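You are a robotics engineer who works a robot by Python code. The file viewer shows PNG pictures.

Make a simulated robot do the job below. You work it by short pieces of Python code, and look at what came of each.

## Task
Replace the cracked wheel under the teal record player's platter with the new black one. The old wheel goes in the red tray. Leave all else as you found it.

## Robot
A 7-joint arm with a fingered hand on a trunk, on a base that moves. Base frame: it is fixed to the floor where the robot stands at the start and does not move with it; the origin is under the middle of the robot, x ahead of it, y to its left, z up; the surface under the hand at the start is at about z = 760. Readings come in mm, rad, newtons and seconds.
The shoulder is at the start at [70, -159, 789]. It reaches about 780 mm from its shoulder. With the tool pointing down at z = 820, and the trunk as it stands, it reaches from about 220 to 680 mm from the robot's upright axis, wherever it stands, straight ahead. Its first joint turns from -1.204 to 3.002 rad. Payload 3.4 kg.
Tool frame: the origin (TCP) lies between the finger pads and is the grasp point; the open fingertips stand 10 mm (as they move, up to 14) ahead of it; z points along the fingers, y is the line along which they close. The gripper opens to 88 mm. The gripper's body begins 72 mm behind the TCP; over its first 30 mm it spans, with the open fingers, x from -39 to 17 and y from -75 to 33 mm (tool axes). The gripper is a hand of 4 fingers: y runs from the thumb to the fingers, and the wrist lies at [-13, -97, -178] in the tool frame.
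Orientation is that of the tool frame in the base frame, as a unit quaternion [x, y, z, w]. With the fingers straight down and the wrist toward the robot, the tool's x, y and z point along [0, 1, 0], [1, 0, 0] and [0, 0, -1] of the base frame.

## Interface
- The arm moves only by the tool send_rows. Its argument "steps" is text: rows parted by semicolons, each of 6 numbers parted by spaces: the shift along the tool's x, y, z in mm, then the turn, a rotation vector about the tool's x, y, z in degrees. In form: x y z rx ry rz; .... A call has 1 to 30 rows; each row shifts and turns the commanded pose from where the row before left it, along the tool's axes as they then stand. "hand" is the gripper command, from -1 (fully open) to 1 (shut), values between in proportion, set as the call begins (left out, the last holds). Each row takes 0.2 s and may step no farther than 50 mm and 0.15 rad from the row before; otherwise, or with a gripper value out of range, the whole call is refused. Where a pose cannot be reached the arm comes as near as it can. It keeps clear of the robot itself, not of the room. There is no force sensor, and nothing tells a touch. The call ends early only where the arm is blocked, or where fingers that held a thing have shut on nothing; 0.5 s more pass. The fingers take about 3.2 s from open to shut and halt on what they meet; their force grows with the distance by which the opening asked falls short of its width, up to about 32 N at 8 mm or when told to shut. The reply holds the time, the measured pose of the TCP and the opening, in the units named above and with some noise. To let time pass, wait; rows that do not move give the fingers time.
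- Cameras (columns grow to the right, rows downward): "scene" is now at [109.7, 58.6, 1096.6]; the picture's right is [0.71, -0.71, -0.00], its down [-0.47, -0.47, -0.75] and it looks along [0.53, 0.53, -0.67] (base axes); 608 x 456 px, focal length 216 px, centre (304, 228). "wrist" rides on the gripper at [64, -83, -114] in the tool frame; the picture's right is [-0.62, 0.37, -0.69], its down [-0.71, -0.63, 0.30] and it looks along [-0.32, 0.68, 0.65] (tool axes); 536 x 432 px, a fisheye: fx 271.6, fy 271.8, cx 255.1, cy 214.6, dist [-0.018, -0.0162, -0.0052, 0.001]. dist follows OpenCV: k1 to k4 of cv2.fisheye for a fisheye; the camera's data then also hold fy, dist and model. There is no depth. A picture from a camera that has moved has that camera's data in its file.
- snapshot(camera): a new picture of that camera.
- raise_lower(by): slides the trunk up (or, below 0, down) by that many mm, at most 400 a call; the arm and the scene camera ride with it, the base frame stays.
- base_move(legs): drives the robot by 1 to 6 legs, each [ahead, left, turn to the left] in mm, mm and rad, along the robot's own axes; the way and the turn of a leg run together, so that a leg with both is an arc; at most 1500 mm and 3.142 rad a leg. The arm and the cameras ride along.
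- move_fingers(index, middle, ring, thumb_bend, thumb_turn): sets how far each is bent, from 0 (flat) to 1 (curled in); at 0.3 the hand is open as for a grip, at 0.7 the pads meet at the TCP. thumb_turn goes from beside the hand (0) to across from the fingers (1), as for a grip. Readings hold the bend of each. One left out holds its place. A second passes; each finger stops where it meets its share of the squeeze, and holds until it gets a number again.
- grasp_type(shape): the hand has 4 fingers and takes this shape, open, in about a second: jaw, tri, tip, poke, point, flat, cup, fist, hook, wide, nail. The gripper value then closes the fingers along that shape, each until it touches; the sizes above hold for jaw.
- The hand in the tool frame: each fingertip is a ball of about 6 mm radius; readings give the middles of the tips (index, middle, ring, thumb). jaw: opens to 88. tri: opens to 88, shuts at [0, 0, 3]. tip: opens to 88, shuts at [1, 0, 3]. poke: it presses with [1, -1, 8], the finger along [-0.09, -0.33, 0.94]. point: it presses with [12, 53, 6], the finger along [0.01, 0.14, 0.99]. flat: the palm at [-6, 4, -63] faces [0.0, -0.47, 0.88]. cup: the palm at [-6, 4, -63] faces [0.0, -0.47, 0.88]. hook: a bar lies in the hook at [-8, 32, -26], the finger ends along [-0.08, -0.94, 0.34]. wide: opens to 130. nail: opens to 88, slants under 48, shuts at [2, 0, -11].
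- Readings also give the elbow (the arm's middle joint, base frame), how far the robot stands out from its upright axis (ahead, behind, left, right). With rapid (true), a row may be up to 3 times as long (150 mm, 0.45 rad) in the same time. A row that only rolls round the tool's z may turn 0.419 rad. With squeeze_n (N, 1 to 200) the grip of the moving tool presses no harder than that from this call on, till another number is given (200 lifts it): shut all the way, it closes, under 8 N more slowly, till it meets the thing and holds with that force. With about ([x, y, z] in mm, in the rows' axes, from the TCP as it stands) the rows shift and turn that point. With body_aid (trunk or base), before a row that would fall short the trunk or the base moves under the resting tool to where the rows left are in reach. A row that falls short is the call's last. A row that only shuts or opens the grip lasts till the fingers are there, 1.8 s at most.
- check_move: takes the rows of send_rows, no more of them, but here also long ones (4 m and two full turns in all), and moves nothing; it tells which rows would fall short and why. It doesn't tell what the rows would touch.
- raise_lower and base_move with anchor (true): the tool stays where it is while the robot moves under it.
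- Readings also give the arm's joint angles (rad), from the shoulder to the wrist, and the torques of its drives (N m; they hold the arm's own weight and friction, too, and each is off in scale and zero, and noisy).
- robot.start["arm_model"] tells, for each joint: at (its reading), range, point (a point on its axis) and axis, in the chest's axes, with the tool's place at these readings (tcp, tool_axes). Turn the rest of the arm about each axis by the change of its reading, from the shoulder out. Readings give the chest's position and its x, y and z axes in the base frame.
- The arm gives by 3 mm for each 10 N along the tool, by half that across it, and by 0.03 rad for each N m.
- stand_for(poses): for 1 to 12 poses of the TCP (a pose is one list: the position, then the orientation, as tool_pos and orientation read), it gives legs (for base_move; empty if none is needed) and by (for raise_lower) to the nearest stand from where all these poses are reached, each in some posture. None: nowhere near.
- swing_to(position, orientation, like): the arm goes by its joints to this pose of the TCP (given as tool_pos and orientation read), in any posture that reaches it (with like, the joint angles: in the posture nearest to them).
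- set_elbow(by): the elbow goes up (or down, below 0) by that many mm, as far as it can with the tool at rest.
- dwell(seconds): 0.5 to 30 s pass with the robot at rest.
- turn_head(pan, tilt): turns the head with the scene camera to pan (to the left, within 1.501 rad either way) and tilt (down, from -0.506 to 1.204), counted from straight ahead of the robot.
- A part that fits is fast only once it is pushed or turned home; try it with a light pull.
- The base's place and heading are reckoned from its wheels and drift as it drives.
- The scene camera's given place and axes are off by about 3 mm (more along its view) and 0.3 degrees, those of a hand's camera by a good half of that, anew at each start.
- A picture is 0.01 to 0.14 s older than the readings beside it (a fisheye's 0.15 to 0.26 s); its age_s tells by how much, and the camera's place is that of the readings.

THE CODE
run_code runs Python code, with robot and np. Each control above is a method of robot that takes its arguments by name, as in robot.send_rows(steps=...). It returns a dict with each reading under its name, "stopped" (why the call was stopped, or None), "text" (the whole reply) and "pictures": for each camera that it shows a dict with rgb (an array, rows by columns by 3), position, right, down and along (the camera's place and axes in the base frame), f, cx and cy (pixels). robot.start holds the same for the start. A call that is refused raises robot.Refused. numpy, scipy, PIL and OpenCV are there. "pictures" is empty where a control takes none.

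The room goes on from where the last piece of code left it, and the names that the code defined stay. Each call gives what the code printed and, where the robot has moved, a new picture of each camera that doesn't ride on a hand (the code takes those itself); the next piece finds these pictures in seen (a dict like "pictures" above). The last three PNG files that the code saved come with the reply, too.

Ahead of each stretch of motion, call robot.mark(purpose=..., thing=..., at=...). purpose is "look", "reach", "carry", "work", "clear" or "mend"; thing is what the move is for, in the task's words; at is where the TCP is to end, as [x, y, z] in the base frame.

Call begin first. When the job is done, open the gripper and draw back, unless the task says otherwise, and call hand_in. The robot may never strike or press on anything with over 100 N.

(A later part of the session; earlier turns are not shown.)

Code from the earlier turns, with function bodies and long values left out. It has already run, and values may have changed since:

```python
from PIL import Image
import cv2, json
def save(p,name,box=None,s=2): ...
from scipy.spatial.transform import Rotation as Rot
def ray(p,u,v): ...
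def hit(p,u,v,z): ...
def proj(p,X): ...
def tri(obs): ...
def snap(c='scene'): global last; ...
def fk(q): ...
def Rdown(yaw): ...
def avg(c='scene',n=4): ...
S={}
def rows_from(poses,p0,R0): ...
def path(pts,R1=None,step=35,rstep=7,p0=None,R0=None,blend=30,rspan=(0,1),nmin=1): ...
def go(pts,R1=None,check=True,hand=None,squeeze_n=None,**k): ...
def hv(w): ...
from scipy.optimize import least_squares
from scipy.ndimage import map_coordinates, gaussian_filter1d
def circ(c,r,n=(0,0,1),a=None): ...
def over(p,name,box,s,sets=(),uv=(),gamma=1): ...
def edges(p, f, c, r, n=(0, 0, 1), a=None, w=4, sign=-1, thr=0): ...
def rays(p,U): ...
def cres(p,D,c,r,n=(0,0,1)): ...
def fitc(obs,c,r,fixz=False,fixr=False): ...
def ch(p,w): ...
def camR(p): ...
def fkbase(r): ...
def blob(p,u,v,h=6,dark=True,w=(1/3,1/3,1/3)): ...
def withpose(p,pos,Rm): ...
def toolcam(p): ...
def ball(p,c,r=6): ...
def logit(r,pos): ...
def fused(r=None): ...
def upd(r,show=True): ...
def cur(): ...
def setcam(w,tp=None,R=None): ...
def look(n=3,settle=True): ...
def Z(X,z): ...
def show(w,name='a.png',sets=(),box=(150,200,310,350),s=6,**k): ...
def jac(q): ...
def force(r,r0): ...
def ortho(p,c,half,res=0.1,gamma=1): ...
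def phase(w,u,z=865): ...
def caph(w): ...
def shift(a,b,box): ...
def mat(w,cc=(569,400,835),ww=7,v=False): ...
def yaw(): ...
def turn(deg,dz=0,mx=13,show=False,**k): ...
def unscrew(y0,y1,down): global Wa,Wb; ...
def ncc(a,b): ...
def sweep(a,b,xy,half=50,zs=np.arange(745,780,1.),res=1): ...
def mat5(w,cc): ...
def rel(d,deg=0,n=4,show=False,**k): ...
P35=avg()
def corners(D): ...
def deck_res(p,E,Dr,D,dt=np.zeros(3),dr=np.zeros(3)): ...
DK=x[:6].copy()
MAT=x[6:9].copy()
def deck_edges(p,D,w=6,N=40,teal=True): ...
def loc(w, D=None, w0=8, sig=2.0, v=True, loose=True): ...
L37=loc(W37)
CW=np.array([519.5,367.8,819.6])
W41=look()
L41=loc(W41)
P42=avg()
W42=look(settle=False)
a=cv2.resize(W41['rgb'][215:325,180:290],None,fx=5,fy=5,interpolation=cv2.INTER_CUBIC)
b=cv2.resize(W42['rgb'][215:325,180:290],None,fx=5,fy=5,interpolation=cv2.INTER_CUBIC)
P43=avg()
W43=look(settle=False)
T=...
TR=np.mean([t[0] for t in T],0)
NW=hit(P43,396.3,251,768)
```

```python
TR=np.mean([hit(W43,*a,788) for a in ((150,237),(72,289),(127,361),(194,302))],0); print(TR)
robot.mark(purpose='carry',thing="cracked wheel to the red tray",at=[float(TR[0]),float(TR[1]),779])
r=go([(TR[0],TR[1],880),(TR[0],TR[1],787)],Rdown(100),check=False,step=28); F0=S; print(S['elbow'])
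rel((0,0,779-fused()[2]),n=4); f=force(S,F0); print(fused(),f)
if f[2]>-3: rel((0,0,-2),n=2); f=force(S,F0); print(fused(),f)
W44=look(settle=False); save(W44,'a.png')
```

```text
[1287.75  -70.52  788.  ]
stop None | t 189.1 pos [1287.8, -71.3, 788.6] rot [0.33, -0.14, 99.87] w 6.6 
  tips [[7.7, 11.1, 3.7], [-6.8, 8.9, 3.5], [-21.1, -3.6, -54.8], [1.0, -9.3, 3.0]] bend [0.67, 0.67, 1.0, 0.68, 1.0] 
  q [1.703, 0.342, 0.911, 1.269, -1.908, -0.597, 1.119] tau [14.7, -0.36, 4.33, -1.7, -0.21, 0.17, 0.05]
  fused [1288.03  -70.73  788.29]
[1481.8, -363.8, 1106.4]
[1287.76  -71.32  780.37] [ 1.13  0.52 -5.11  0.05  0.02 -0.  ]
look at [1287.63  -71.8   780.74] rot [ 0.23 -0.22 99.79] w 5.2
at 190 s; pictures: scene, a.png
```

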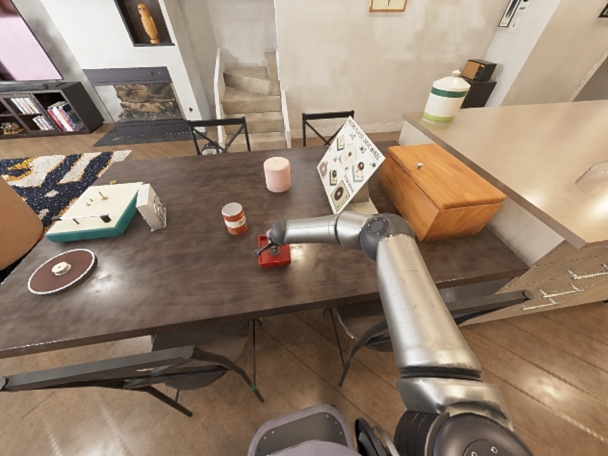

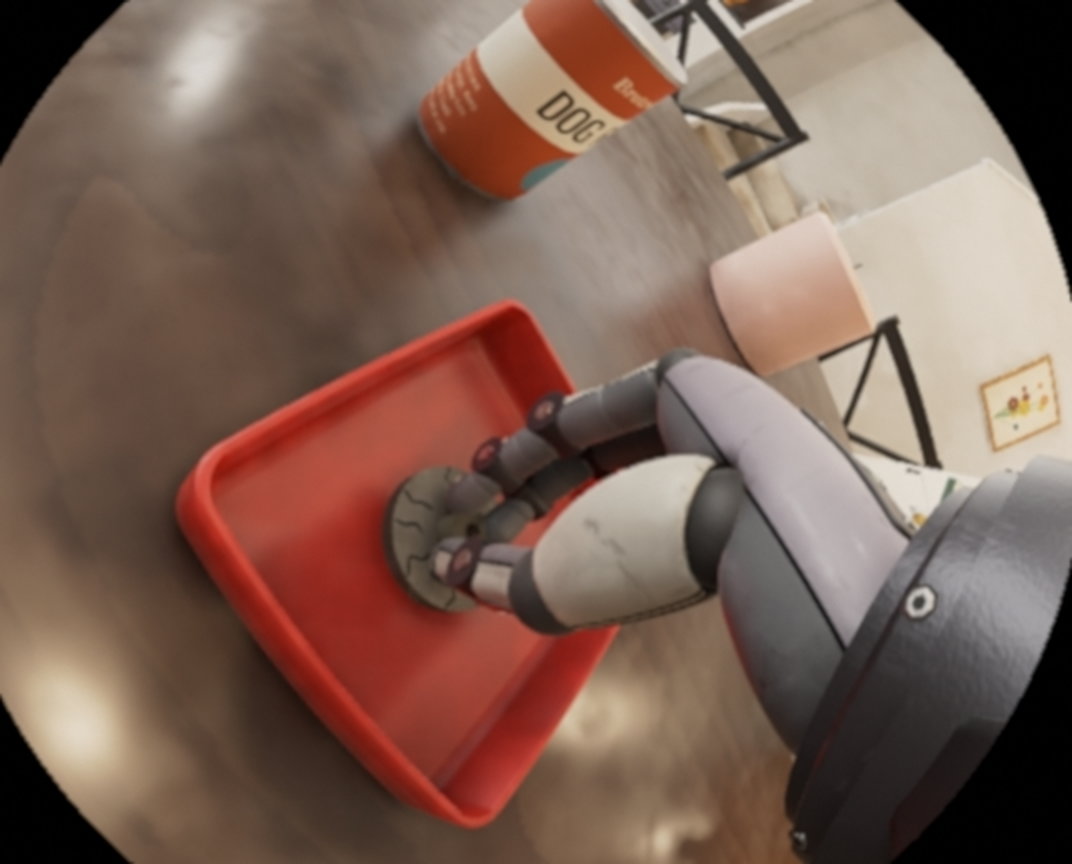

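```python
P44=snap(); print('box',hit(P44,421,241,760),hit(P44,385,190,760),hit(P44,477,232,760),'card',hit(P43,336,218,760),hit(P43,378,213,760))
robot.mark(purpose='clear',thing="cracked wheel",at=[1288,-71,783])
upd(robot.send_rows(steps='0 0 -0.5 0 0 0; 0 0 -1 0 0 0; 0 0 -1 0 0 0',hand=hv(30)),False); print(S['width'])
robot.mark(purpose='reach',thing="new black wheel",at=[1712,-186,825])
p=fused()
r=go([(p[0],p[1],865),(1690,-186,875),(1712,-186,850),(1712,-186,825)],Rdown(68),blend=45); print(S['elbow'])
W45=look(); save(W45,'a.png'); over(W45,'b.png',(140,200,290,330),7)
```

```text
box [1840.11 -154.76  760.  ] [1867.92  178.78  760.  ] [2086.19 -166.08  760.  ] card [1565.53   44.79  760.  ] [1754.17   31.44  760.  ]
30.6
check: every row is in reach
fingertips at the last pose, as now bent (base frame): [[1714.0, -163.0, 822.0], [1727.0, -170.0, 821.0], [1730.0, -199.0, 872.0], [1704.0, -205.0, 823.0]]
stop None | t 197.1 pos [1713.2, -183.7, 824.3] rot [-0.04, 0.23, 67.85] w 31.1 
  tips [[6.4, 20.7, 3.8], [-6.5, 21.3, 2.8], [-21.0, -6.1, -46.5], [1.2, -22.7, 1.9]] bend [0.56, 0.57, 0.95, 0.55, 1.0] 
  q [2.157, 1.335, 0.583, 1.506, -1.878, -0.637, 0.773] tau [7.98, -6.52, 5.32, -1.18, -0.19, 0.3, 0.05]
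  fused [1713.4  -183.68  824.44]
[1679.0, -551.1, 1111.9]
look at [1713.31 -184.69  824.37] rot [-0.12  0.18 67.92] w 31.1
at 198 s; pictures: scene, a.png, b.png
```

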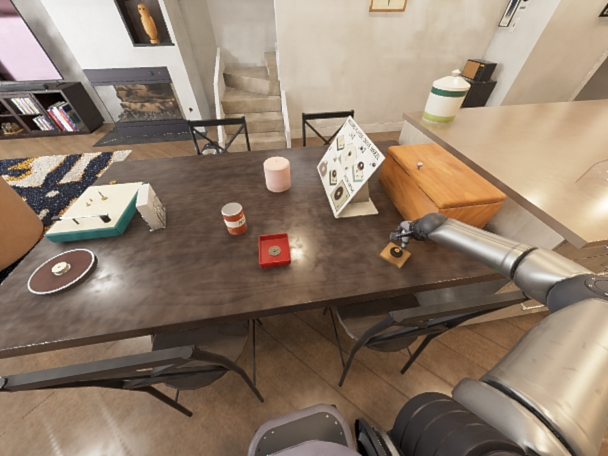

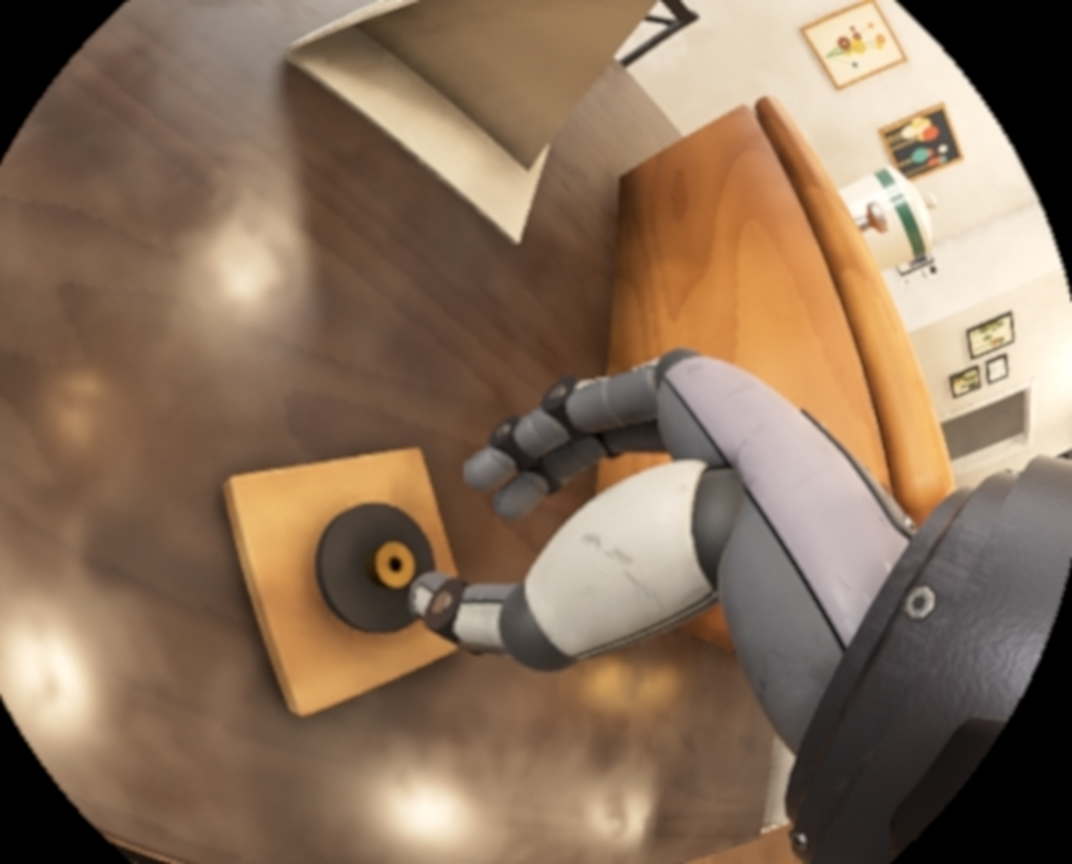

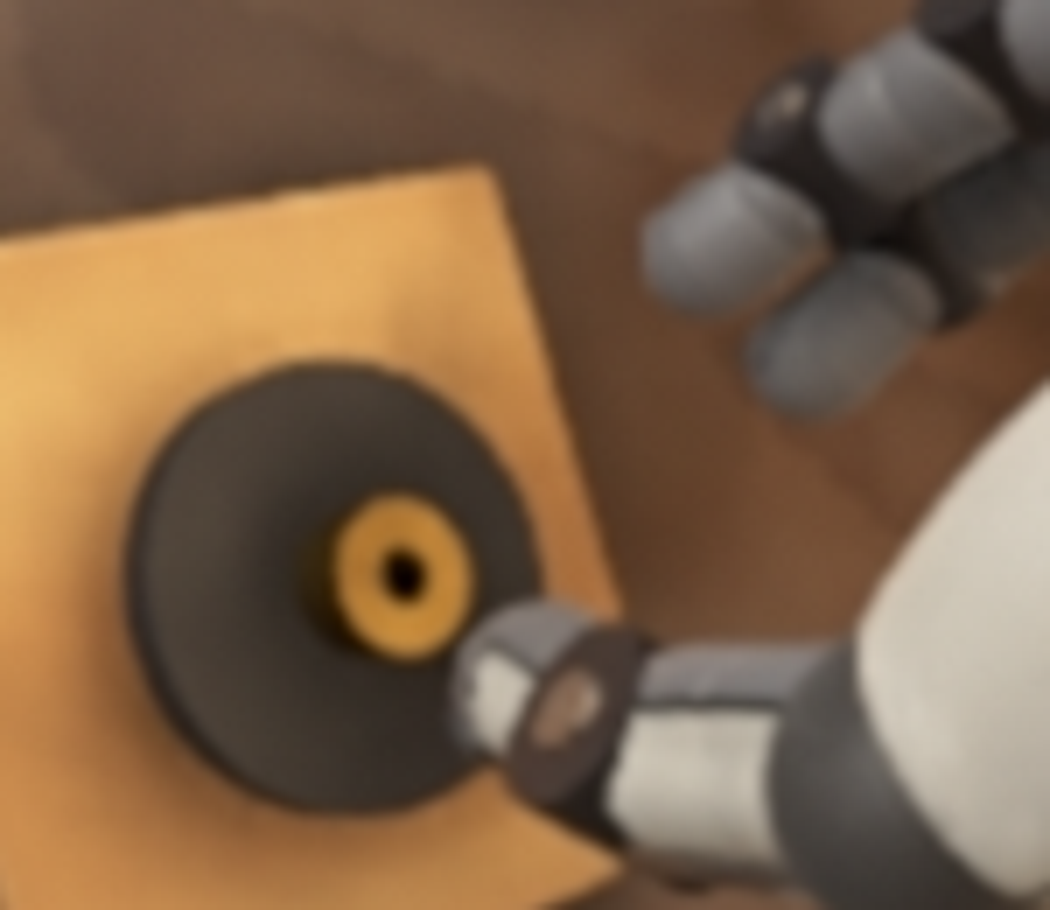

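```python
u45=blob(W45,197,282,4); print(u45)
def farang(w,c,half=85,n=40):
    d=np.array(c)-w['position']; a0=np.arctan2(d[1],d[0]); return a0+np.radians(np.linspace(-half,half,n))
cw=hit(W45,*u45,782)-[0,0,8.5]
U45=edges(W45,ch(W45,[1,0,-.5]),cw,22,a=farang(W45,cw,100),w=4,sign=1,thr=15)
print(fitc([(W45,U45)],cw,21.95,fixr=True))
cw=fitc([(W45,U45)],cw,21.95,fixr=True)[0]
over(W45,'a.png',(150,240,240,325),10,[circ(cw,22),circ(cw-[0,0,6],22),circ(cw+[0,0,8.5],7)],uv=[U45])
robot.mark(purpose='reach',thing="new black wheel",at=[float(x) for x in cw+[0,0,9]])
r=go([cw+[0,0,15]+Rdown(68).apply([-0.3,-1.2,0])],Rdown(68),check=False,step=10,hand=hv(26))
W46=look(); F0=S
u46=blob(W46,*proj(W46,cw+[0,0,8.5])[0],5)
U46=edges(W46,ch(W46,[1,0,-.5]),cw,22,a=farang(W46,cw,100),w=4,sign=1,thr=15)
print(tri([(W45,*u45),(W46,*u46)]),fitc([(W45,U45),(W46,U46)],cw,22),fitc([(W46,U46)],cw,21.95,fixr=True))
over(W46,'b.png',(170,205,290,330),8,[circ(cw,22),circ(cw-[0,0,6],22),circ(cw+[0,0,8.5],7)],uv=[U46])
```

```text
[197.82 282.4 ]
(array([1707.53, -192.04,  784.6 ]), 21.95, 0.08, 30)
stop None | t 198.9 pos [1707.6, -195.2, 801.0] rot [0.09, -0.45, 67.85] w 24.2 
  tips [[6.9, 19.5, 2.7], [-7.1, 18.8, 3.8], [-21.0, -6.0, -46.2], [-0.2, -19.7, 3.2]] bend [0.58, 0.58, 0.95, 0.59, 1.0] 
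  q [2.121, 1.353, 0.559, 1.543, -1.981, -0.585, 0.88] tau [7.92, -4.95, 5.29, -0.71, -0.18, 0.24, 0.04]
  fused [1708.43 -194.74  801.28]
look at [1707.45 -194.87  800.91] rot [ 0.05 -0.33 67.9 ] w 24.2
(array([1707.06, -192.06,  793.27]), [array([-0.2, -0.3]), array([0.2, 0.3])]) (array([1707.21, -192.08,  784.68]), np.float64(22.07430705011713), 0.17, 55) (array([1705.67, -193.01,  786.55]), 21.95, 0.16, 25)
at 199 s; pictures: scene, a.png, b.png
```

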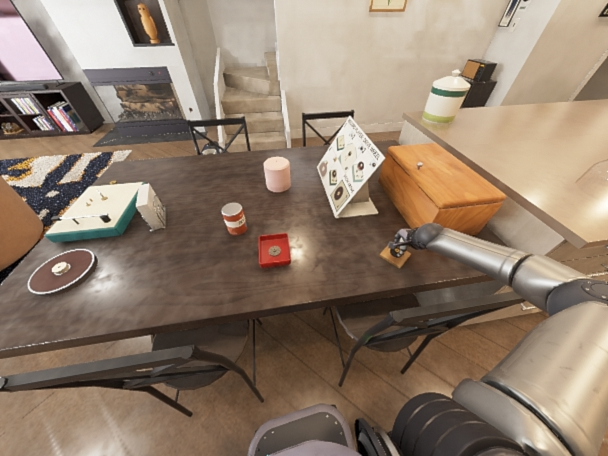

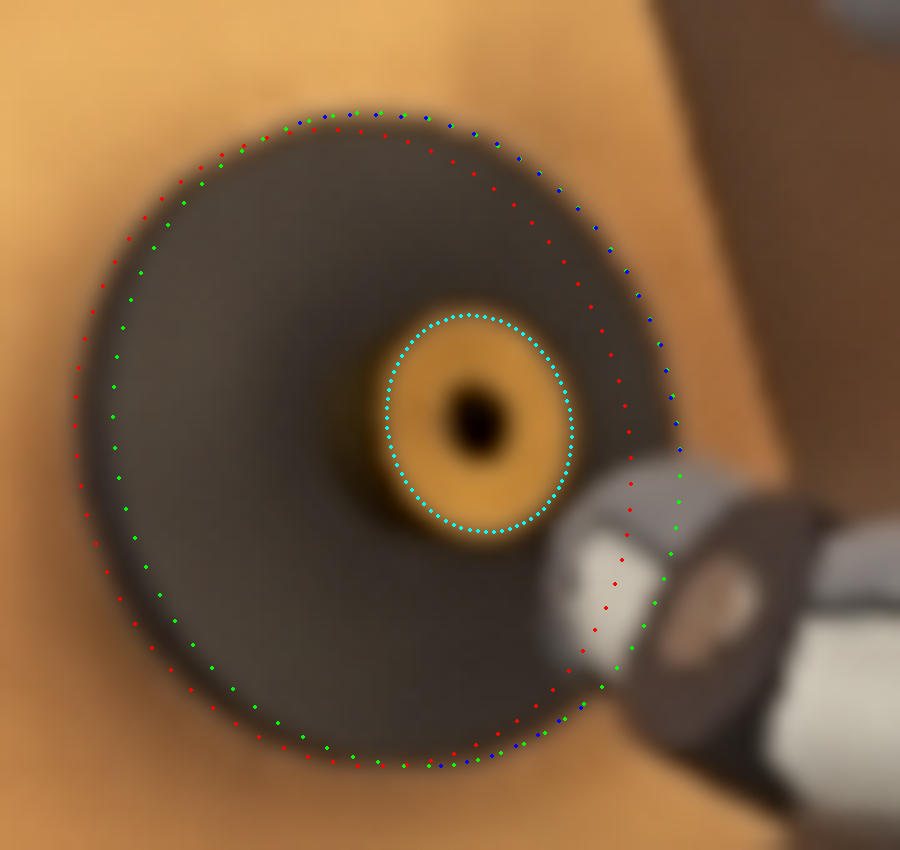

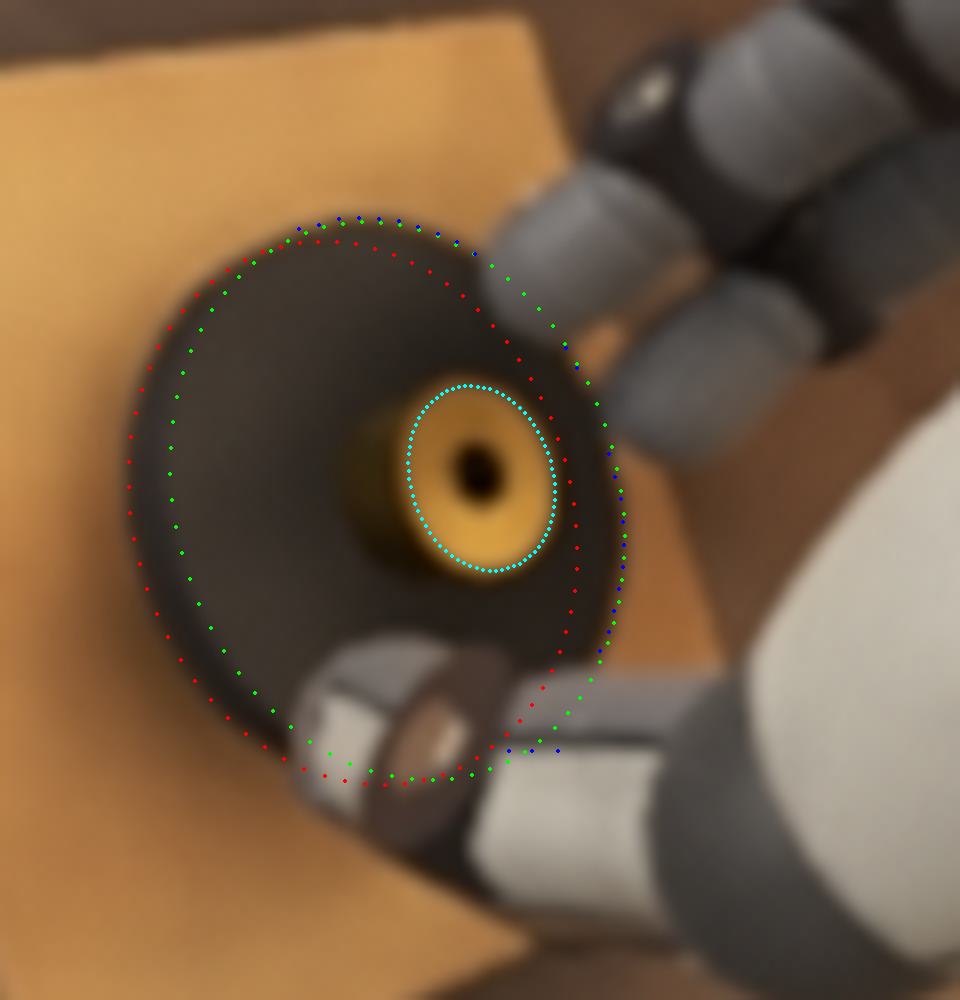

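```python
cw=np.array([1707.1,-192.1,784.8])
tgt=cw+[0,0,8.7]+Rdown(68).apply([-0.4,-1.4,0])
r=go([tgt],Rdown(68),check=False,nmin=3); print(force(S,F0))
W47=look(); u=blob(W47,238,265,5); top=hit(W47,*u,cw[2]+8.5); print(u,W47['R'].inv().apply(top-W47['tp']),force(S,F0))
over(W47,'a.png',(170,205,290,330),8,[circ(cw,22),circ(cw-[0,0,6],22),circ(cw+[0,0,8.5],7)])
```

```text
stop None | t 200.5 pos [1705.7, -193.8, 793.4] rot [0.18, 0.27, 68.32] w 24.2 
  tips [[6.9, 19.5, 2.7], [-7.5, 18.9, 2.7], [-21.0, -6.0, -46.2], [-0.2, -19.7, 3.2]] bend [0.58, 0.58, 0.95, 0.59, 1.0] 
  q [2.094, 1.328, 0.553, 1.524, -1.958, -0.557, 0.873] tau [7.99, -4.49, 4.47, -0.35, -0.05, -0.09, 0.05]
  fused [1706.27 -193.98  793.79]
[-2.24  0.74 -0.24 -0.04 -0.11 -0.06]
look at [1706.17 -194.25  793.58] rot [ 0.11  0.22 68.39] w 27.1
[238.84 264.79] [0.17 1.52 0.27] [-0.38  0.42 -2.11  0.03 -0.06  0.02]
at 201 s; pictures: scene, a.png
```

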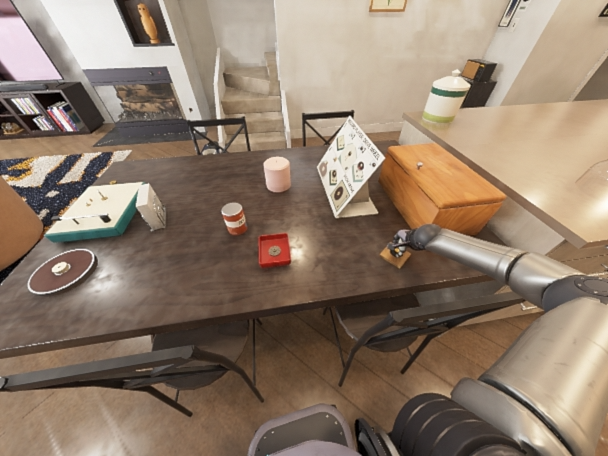

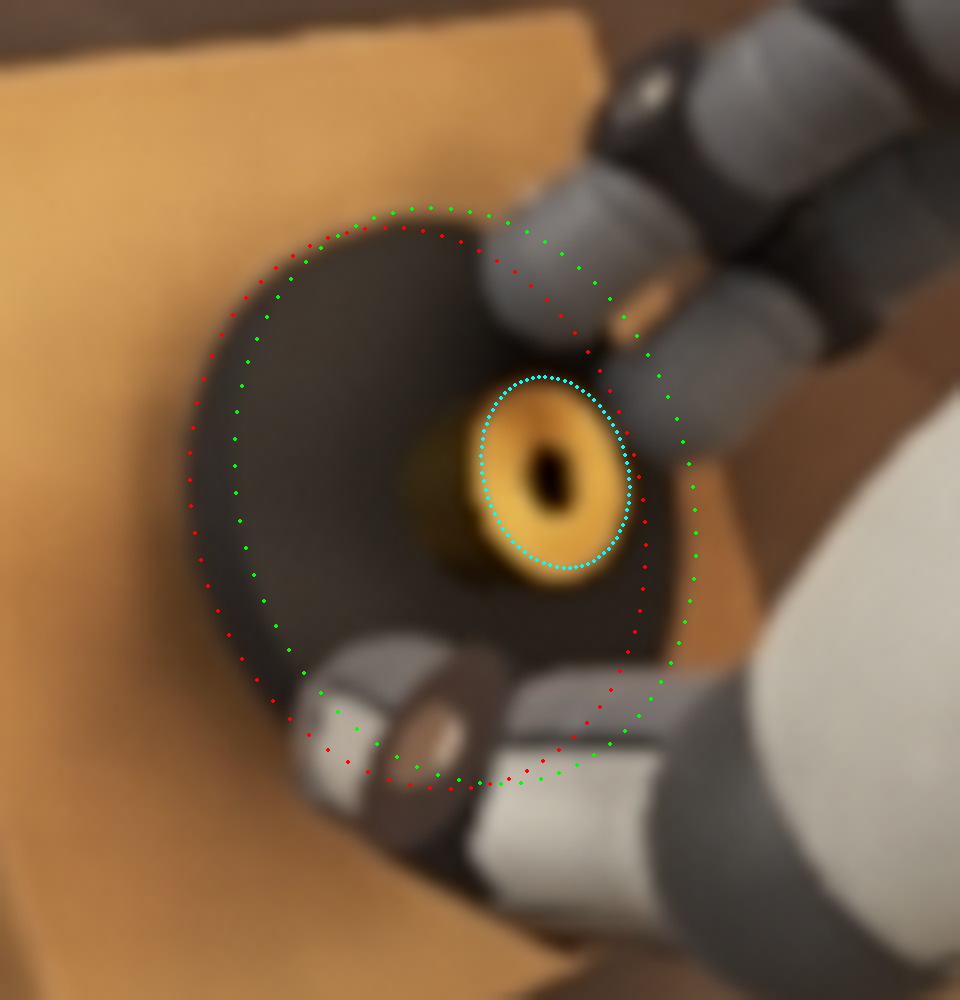

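```python
upd(robot.send_rows(steps='0 0 -0.4 0 0 0; 0 0 0 0 0 0',hand=1,squeeze_n=7))
W48=look(); print(S['fingertips'],force(S,F0))
over(W48,'a.png',(170,205,290,330),8,[circ(cw,22),circ(cw-[0,0,6],22),circ(cw+[0,0,8.5],7)],gamma=0.7)
```

```text
stop None | t 203.3 pos [1706.1, -194.2, 793.5] rot [0.16, 0.38, 68.32] w 6.7 
  tips [[7.3, 5.3, 4.0], [-7.3, 4.2, 2.8], [-21.2, -6.5, -51.7], [0.0, -14.0, 2.8]] bend [0.7, 0.71, 0.99, 0.63, 1.0] 
  q [2.096, 1.33, 0.553, 1.524, -1.955, -0.559, 0.869] tau [7.93, -5.46, 5.05, -1.15, -0.19, 0.08, 0.01]
  fused [1706.5  -194.28  794.  ]
look at [1706.72 -194.34  793.97] rot [ 0.06  0.24 68.36] w 6.9
[[7.3, 5.3, 4.0], [-7.6, 4.3, 3.0], [-20.8, -4.7, -53.4], [0.0, -14.0, 2.8]] [-0.64 -0.01  0.03  0.   -0.04  0.  ]
at 204 s; pictures: scene, a.png
```

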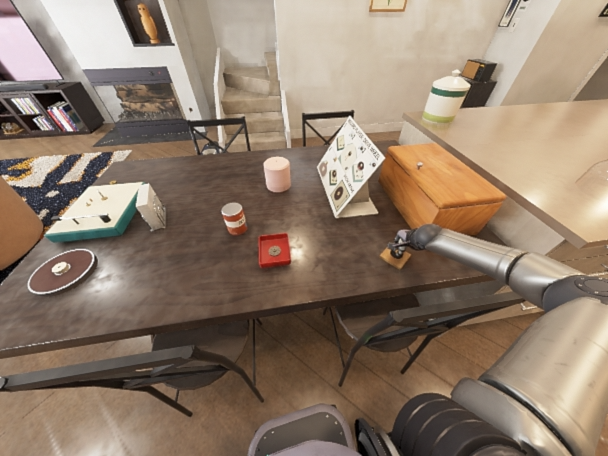

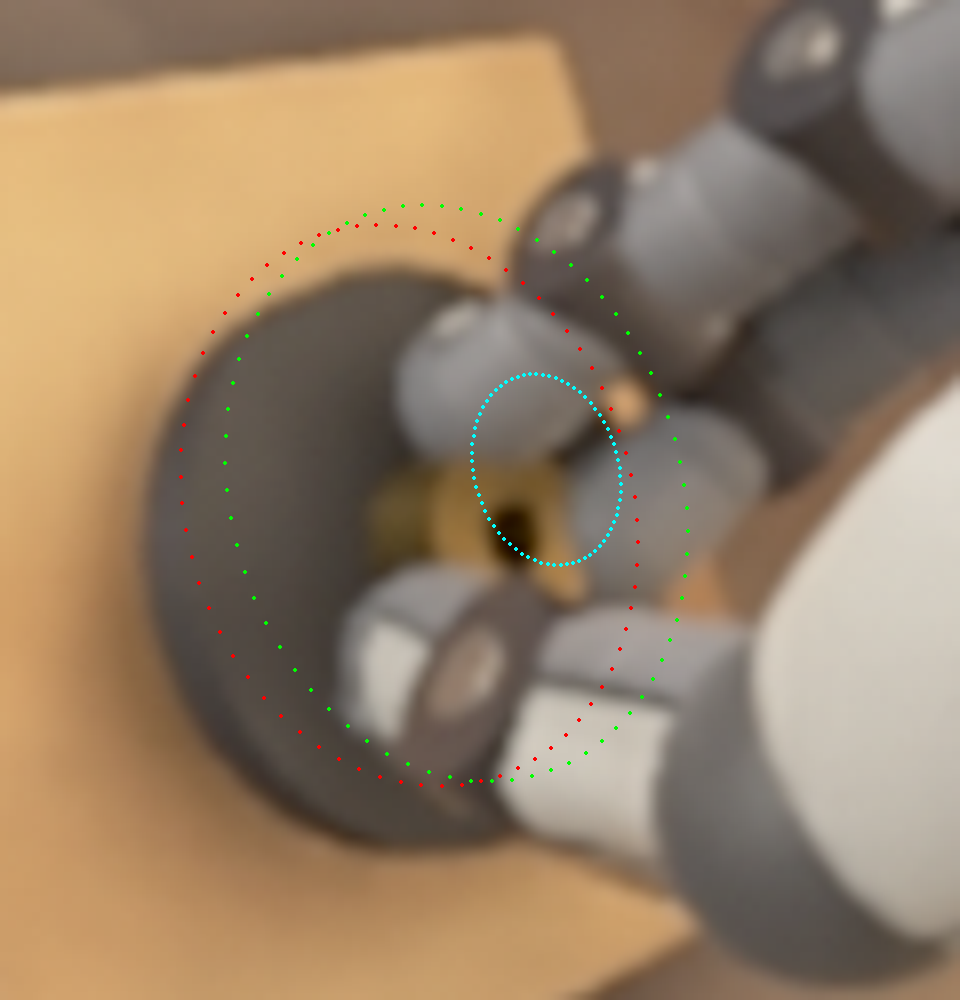

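```python
robot.mark(purpose='carry',thing="new black wheel",at=[1706,-194,825])
rel((0,0,30),n=9)
W49=look(); print(S['fingertips'],force(S,F0))
def sil(p,c,n,r=21.95,h=6.0):
    n=np.array(n,float);n/=np.linalg.norm(n); a=np.linspace(0,2*np.pi,180,endpoint=False)
    U=proj(p,np.vstack([circ(c,r,n,a),circ(np.array(c)-h*n,r,n,a)])); from scipy.spatial import ConvexHull
    return ConvexHull(U)
def sil_edges(p,f,c,n,w=4,thr=10,N=90,**k):
    H=sil(p,c,n,**k); V=H.points[H.vertices]; V=np.vstack([V,V[:1]]); L=np.r_[0,np.cumsum(np.linalg.norm(np.diff(V,axis=0),axis=1))]; out=[]
    for l in np.linspace(0,L[-1],N,endpoint=False):
        u=np.array([np.interp(l,L,V[:,j]) for j in range(2)]); nn=H.equations[np.argmax(H.equations@np.r_[u,1]),:2]
        s=np.arange(-w,w+.01,0.1); pts=u+np.outer(s,nn); val=map_coordinates(f,[pts[:,1]-.5,pts[:,0]-.5],order=1)
        g=gaussian_filter1d(val,6,order=1,mode='nearest')*10; i=np.argmax(g)
        if 3<i<len(s)-4 and g[i]>thr: out.append(pts[i])
    return np.array(out)
def wheelfit(p,c,uh=None,wt=(1,0,-1),thr=10,n=(0,0,1),name=None,w0=6,keep=None):
    x=np.r_[c,n[0],n[1]]; f=ch(p,wt)
    for it in range(3):
        U=sil_edges(p,f,x[:3],(x[3],x[4],1),w=w0 if it==0 else 3,thr=thr)
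        if keep is not None: U=U[[keep(u) for u in U]]
        def F(x):
            nn=np.array([x[3],x[4],1]);nn/=np.linalg.norm(nn); H=sil(p,x[:3],nn); r=(np.c_[U,np.ones(len(U))]@H.equations.T).max(1)
            if uh is not None: r=np.r_[r,np.tile(proj(p,x[:3]+8.6*nn)[0]-uh,2)]
            return r
        s=least_squares(F,x,loss='cauchy',f_scale=.3,x_scale=[1,1,1,.03,.03]); x=s.x
    nn=np.array([x[3],x[4],1]);nn/=np.linalg.norm(nn)
    print('wheel',x[:3],'in tool',p['R'].inv().apply(x[:3]-p['tp']),'lean',np.degrees(nn[:2]),'lean tool',np.degrees(p['R'].inv().apply(nn)[:2]),'res',round(np.median(np.abs(s.fun)),2),len(U))
    if name: over(p,name,(170,205,290,330),8,[circ(x[:3],21.95,nn),circ(x[:3]-6*nn,21.95,nn),circ(x[:3]+8.6*nn,7,nn),circ(x[:3]+8.6*nn,2.3,nn)],uv=[U],gamma=0.7)
    return x[:3],nn
wheelfit(W45,cw,u45); wheelfit(W46,cw,u46)
c49,n49=wheelfit(W49,W49['tp']+W49['R'].apply([0,-3.3,9.3]),name='a.png'); save(W49,'b.png')
```

```text
look at [1706.97 -193.43  823.78] rot [ 0.08  0.22 68.37] w 7.6
[[7.3, 5.3, 4.0], [-7.5, 4.5, 1.7], [-21.9, -3.0, -55.0], [0.0, -14.5, 2.9]] [ 0.76  1.06  0.28 -0.14  0.09 -0.05]
wheel [1707.54 -192.03  784.39] in tool [ 2.67 -8.84 40.  ] lean [-0.39 -0.19] lean tool [ 0.17 -0.5 ] res 0.08 79
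wheel [1707.12 -191.9   784.59] in tool [ 1.41  2.54 16.33] lean [-0.44 -0.15] lean tool [0.4  0.03] res 0.09 60
wheel [1705.7  -197.03  814.11] in tool [-0.16 -3.77  9.69] lean [-2.03  1.13] lean tool [2.39 0.08] res 0.1 53
at 207 s; pictures: scene, a.png, b.png
```

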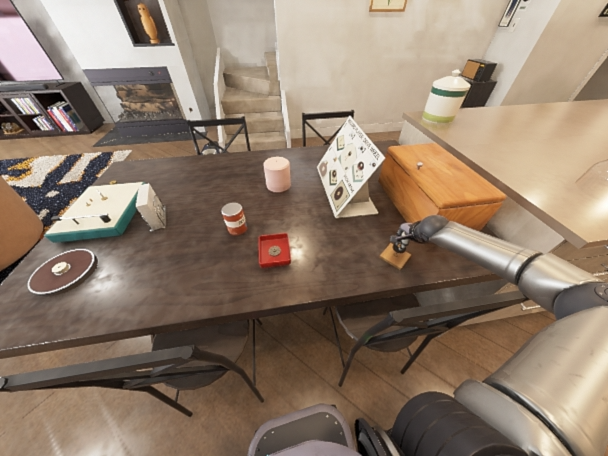

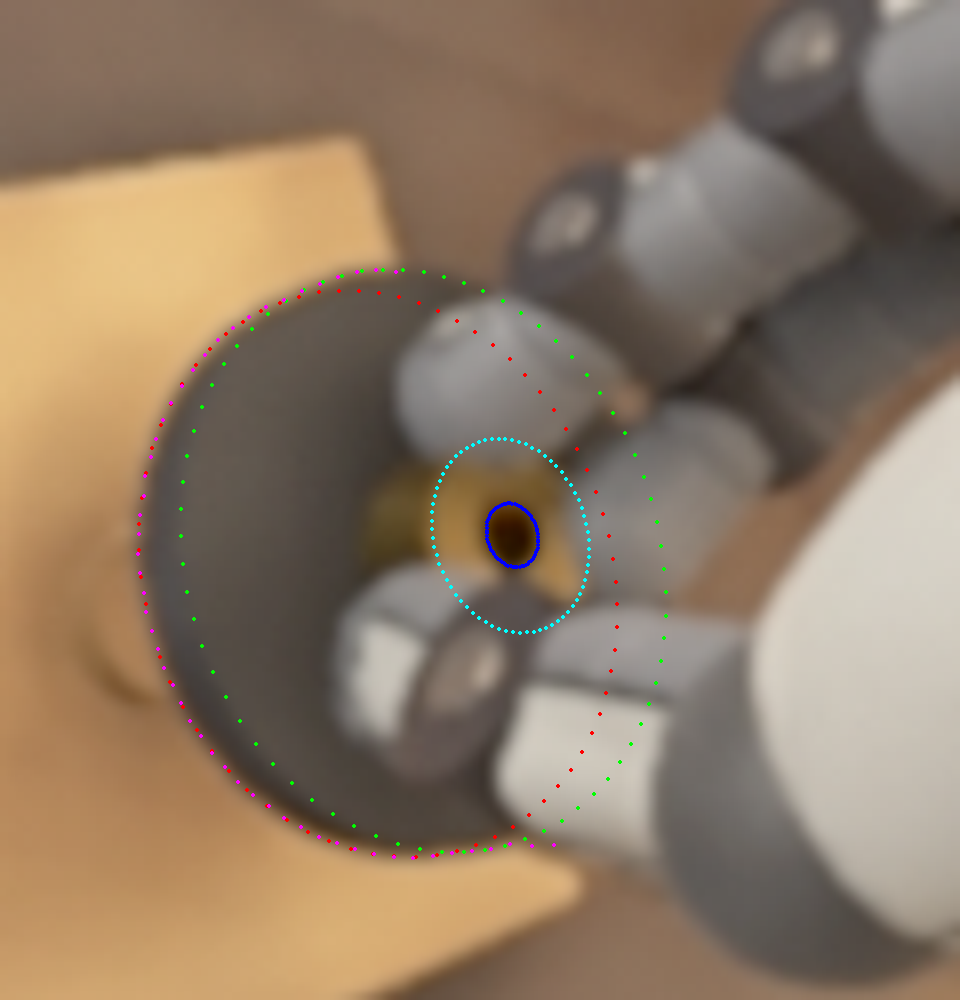

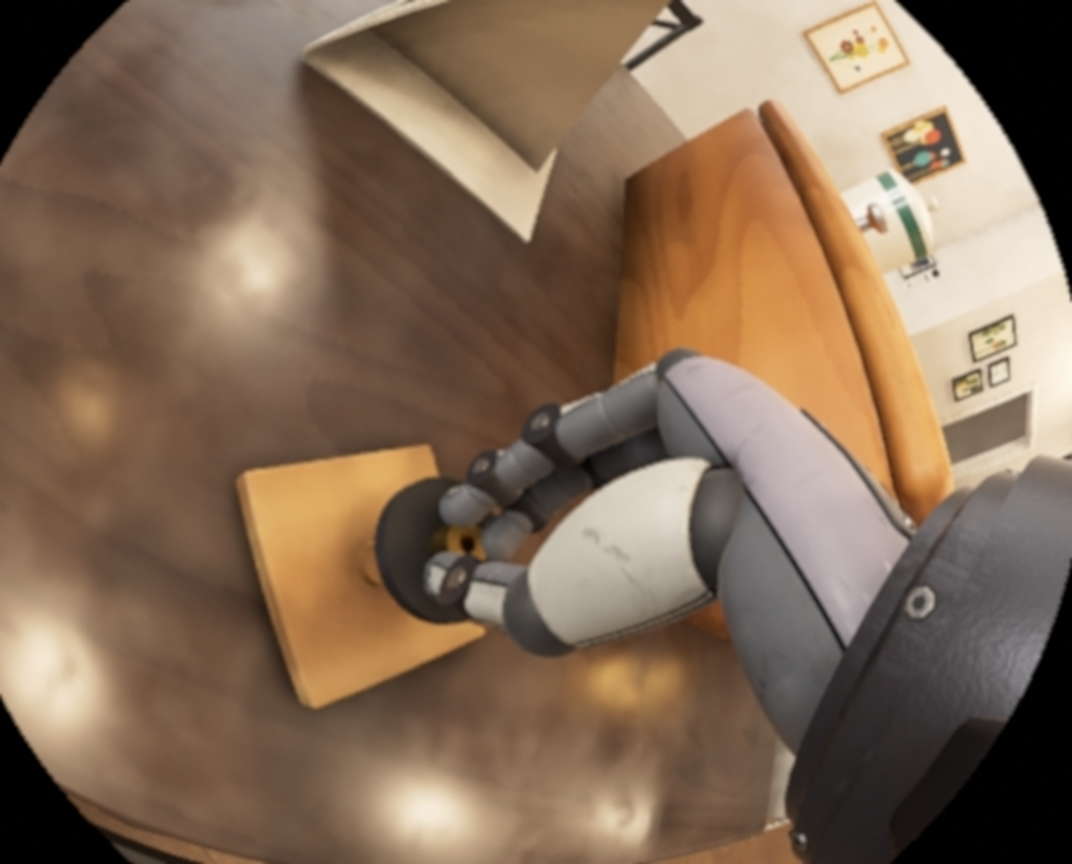

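```python
robot.mark(purpose='carry',thing="new black wheel to the record player",at=[600,370,1000])
p=fused()
r=go([(p[0]-40,p[1],960),(1345,-207,1000)],Rdown(90.6),blend=80); print(S['elbow'],S['stands out'])
upd(robot.base_move(legs=[[-70,690,0],[0,850,-1.585]]),False); print(S['text'])
P50=avg(); save(P50,'a.png')
```

```text
check: every row is in reach
fingertips at the last pose, as now bent (base frame): [[1336.0, -201.0, 994.0], [1351.0, -201.0, 995.0], [1365.0, -208.0, 1052.0], [1343.0, -220.0, 995.0]]
stop None | t 210.6 pos [1343.7, -206.8, 996.9] rot [-0.46, 0.0, 90.46] w 7.4 
  tips [[7.3, 5.3, 4.0], [-7.9, 5.2, 3.0], [-21.9, -3.0, -55.0], [0.0, -14.5, 2.9]] bend [0.7, 0.71, 1.0, 0.62, 1.0] 
  q [2.349, 0.785, 0.967, 2.047, -1.731, -1.084, 1.271] tau [10.47, -2.57, 5.36, -2.52, -0.21, 0.12, -0.02]
  fused [1344.25 -206.27  994.94]
[1589.8, -471.5, 1229.6] [539.0, 252.0, 251.0, 414.0]
time_s: 218.4
tool_pos: [503.9, -318.7, 997.2]
orientation: [0.708, 0.706, -0.002, 0.003]
width: 6.8
shape: tri
bend: [0.7, 0.71, 1.0, 0.62, 1.0]
fingertips: [[7.3, 5.3, 4.0], [-6.5, 5.1, 2.6], [-21.9, -3.0, -55.0], [0.0, -14.5, 2.9]]
joint angles: [2.351, 0.785, 0.967, 2.046, -1.73, -1.084, 1.267]
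joint torques: [10.34, -2.49, 5.08, -2.42, -0.28, 0.03, -0.03]
elbow: [238.8, -564.3, 1227.1]
trunk travel left (down, up): [-711.0, 129.0]
robot x, y, heading: [2.2, -222.0, -0.004]
stands out: [539.0, 250.0, 250.0, 414.0]
chest position: [7.5, -223.1, 1089.1]
chest axes: [[1.0, -0.0032, -0.0005], [0.0032, 1.0, 0.0007], [0.0005, -0.0007, 1.0]]
head pan, tilt: [-0.25, 0.798]
cut short: leg 2
at 218 s; pictures: scene, a.png
```

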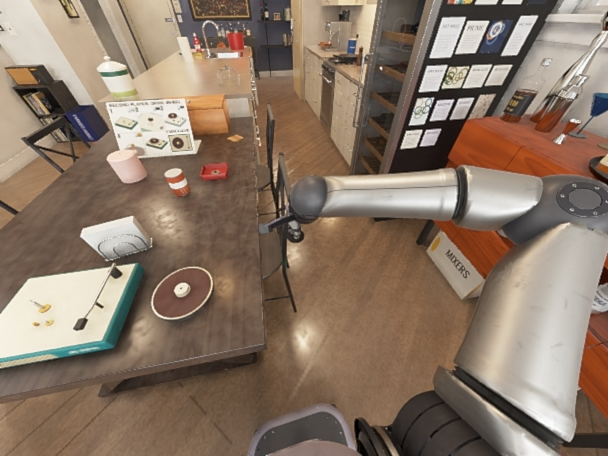

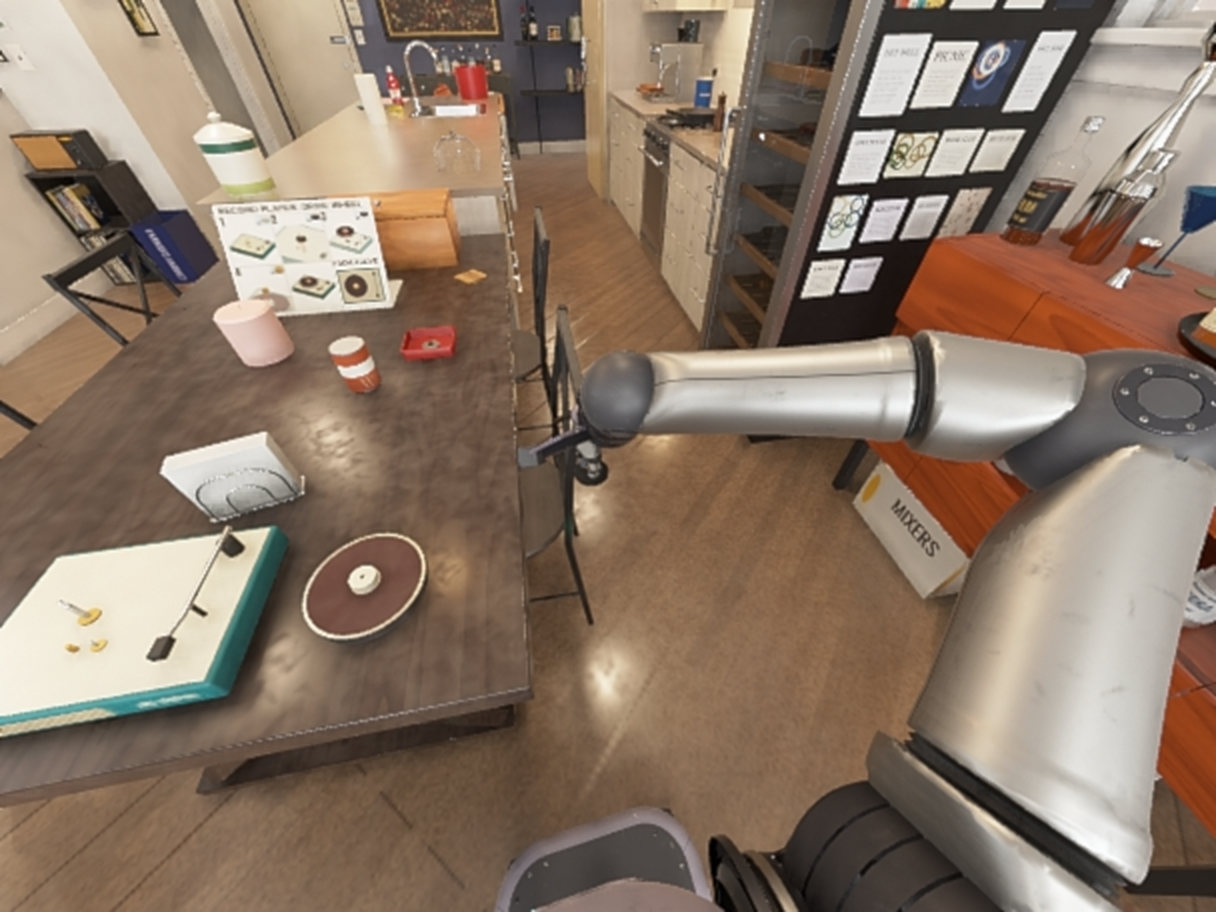

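```python
a=hit(P50,44.7,308,802); b=hit(P50,182.3,288,785); print(a,b)
a0=hit(P35,298.9,238,802); b0=np.array([546.1+5,50.2+2,785]); 
dth=np.degrees(np.arctan2(*(a-b)[1::-1])-np.arctan2(*(a0-b0)[1::-1])); print(a-a0,dth)
st=a+Rot.from_euler('z',dth,degrees=True).apply(np.array([122.6,452.9,802])-a0); print(st)
x,y,h=S['robot x, y, heading']; d=Rot.from_euler('z',-h).apply([st[0]-x,st[1]-y,0]); print(d)
assert abs(d[0]-120)<70 and abs(d[1]-675)<80
upd(robot.base_move(legs=[[float(d[0]),float(d[1]),0]]),False); print(S['text'])
P51=avg(); W51=look(); save(W51,'a.png')
```

```text
[568.98 391.49 802.  ] [549.86  35.2  785.  ]
[ -3.13 -10.51   0.  ] 0.36619701259474513
[119.15 439.52 802.  ]
[114.31 661.98   0.  ]
time_s: 222.2
tool_pos: [617.1, 373.9, 996.6]
orientation: [0.702, 0.712, -0.002, 0.002]
width: 6.8
shape: tri
bend: [0.7, 0.71, 1.0, 0.62, 1.0]
fingertips: [[7.3, 5.3, 4.0], [-6.5, 5.1, 2.6], [-21.9, -3.0, -55.0], [0.0, -14.5, 2.9]]
joint angles: [2.351, 0.785, 0.967, 2.046, -1.73, -1.084, 1.267]
joint torques: [10.47, -1.72, 5.22, -2.2, -0.32, 0.09, 0.02]
elbow: [356.5, 123.4, 1228.1]
trunk travel left (down, up): [-711.0, 129.0]
robot x, y, heading: [114.5, 460.2, 0.016]
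stands out: [539.0, 253.0, 249.0, 415.0]
chest position: [117.6, 460.6, 1087.9]
chest axes: [[0.9999, 0.0142, -0.0004], [-0.0142, 0.9999, 0.0019], [0.0004, -0.0019, 1.0]]
head pan, tilt: [-0.25, 0.798]
look at [616.87 373.96 996.44] rot [-0.46  0.01  0.82] w 6.8
at 223 s; pictures: scene, a.png
```

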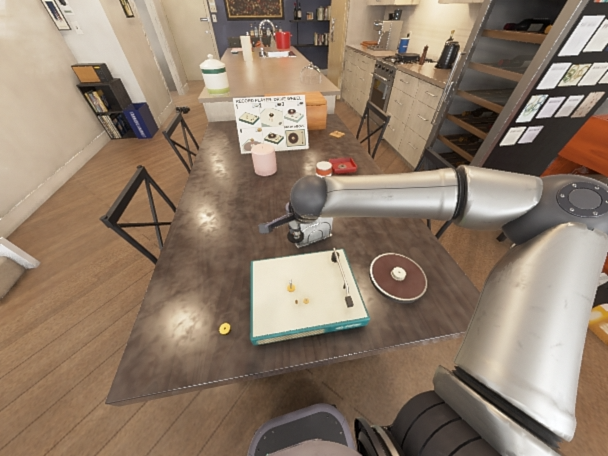

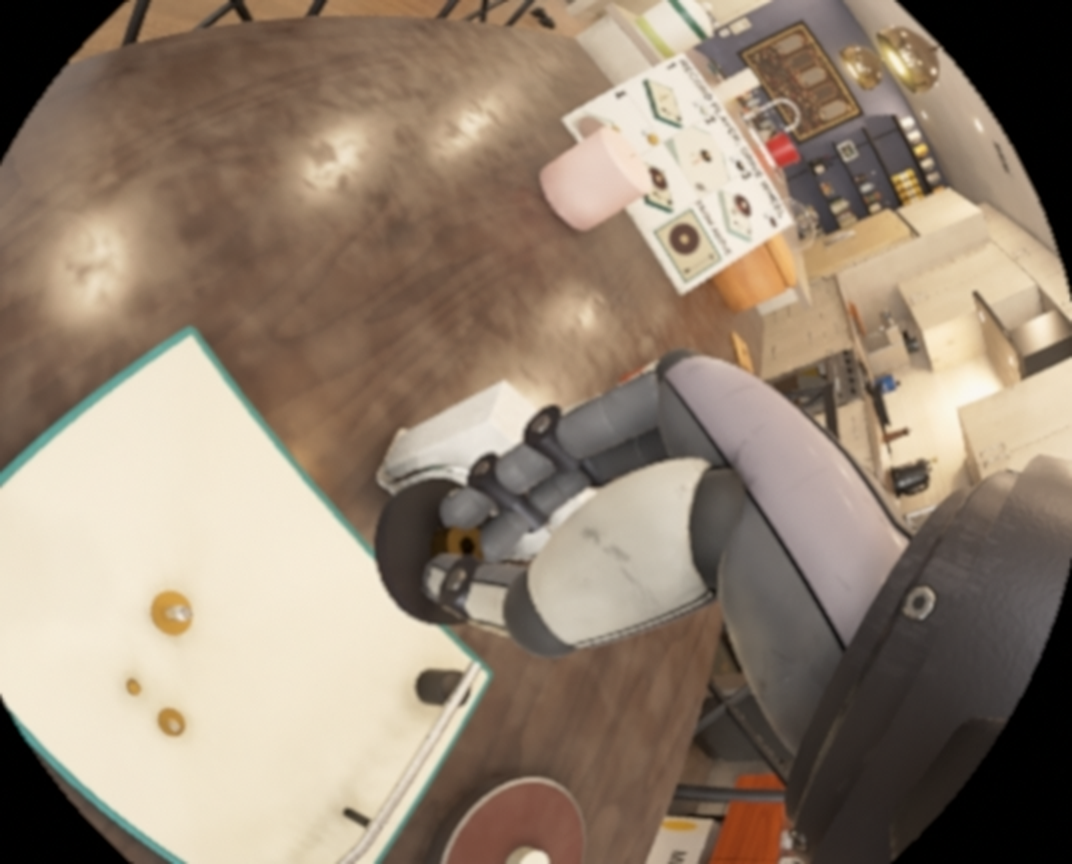

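```python
DK1,MAT1,CW1=DK.copy(),MAT.copy(),CW.copy()
c1=hit(W51,96,167,DK1[2]); c2=hit(W51,243,337.5,DK1[2]); print(c1,c2,corners(DK1)[:2])
D=DK1.copy(); D[3]=np.degrees(np.arctan2(*(c1-c2)[1::-1]))-90; D[:2]+=((c1+c2)/2-corners(D)[:2].mean(0))[:2]
for it in range(3):
    E=deck_edges(W51,D,w=[6,3,2][it],N=60); Dr=rays(W51,E[:,1:])
    s=least_squares(lambda x:deck_res(W51,E,Dr,np.r_[x,D[4:]]),D[:4],loss='cauchy',f_scale=.3); D[:4]=s.x
print(D,np.median(np.abs(s.fun)),np.bincount(E[:,0].astype(int)))
DK=D.copy(); DK[2]=DK1[2]
def to2(X): return Rot.from_euler('z',DK[3]-DK1[3],degrees=True).apply(np.array(X)-DK1[:3])+DK[:3]
MAT,CW=to2(MAT1),to2(CW1); print(MAT,CW)
L51=loc(W51)
def collar(p,c,r,h=3.2):
    x=np.array(c,float); x[2]=DK[2]+h; f=ch(p,[0,0,1])
    for it in range(2):
        U=sil_edges(p,f,x,(0,0,1),w=3,thr=12,N=40,r=r,h=h)
        s=least_squares(lambda y:(np.c_[U,np.ones(len(U))]@sil(p,[y[0],y[1],x[2]],(0,0,1),r=y[2],h=h).equations.T).max(1),[x[0],x[1],r],loss='cauchy',f_scale=.3); x[:2]=s.x[:2]; r=s.x[2]
    return x,round(r,2),round(np.median(np.abs(s.fun)),2),len(U)
print(collar(L51,MAT,12),collar(L51,CW,9))
for p in (L37,L41): q=collar(p,MAT1,12); print(to2(q[0]),q[1:])
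q=collar(L41,CW1,9); print(to2(q[0]),q[1:])
over(L51,'a.png',(55,285,115,380),10,[circ(Z(MAT,813.6),12),circ(Z(CW,813.6),9),circ(Z(CW,828),2),circ(Z(MAT,857.5),3)])
```

```text
[691.62 506.95 810.38] [666.74 205.33 810.38] [[695.52 502.58 810.38]
 [669.92 199.12 810.38]]
[562.44 363.64 810.95  -4.28 117.41 152.27] 0.09422184338479685 [46 41 23 37]
[565.45 403.24 834.76] [516.15 370.28 819.6 ]
loc tp [616.9  373.81 995.9 ] dt [ 0.03 -0.15 -0.54] dr [0.04 0.01 0.01] res 0.1 [49 41 23 37]
(array([565.6 , 403.43, 813.58]), np.float64(11.75), np.float64(0.09), 40) (array([516.02, 370.06, 813.58]), np.float64(7.66), np.float64(0.02), 40)
[565.98 403.7  813.58] (np.float64(12.05), np.float64(0.11), 36)
[565.96 403.32 813.58] (np.float64(12.09), np.float64(0.11), 36)
[515.94 370.26 813.58] (np.float64(-7.63), np.float64(0.16), 16)
at 223 s; pictures: a.png
```

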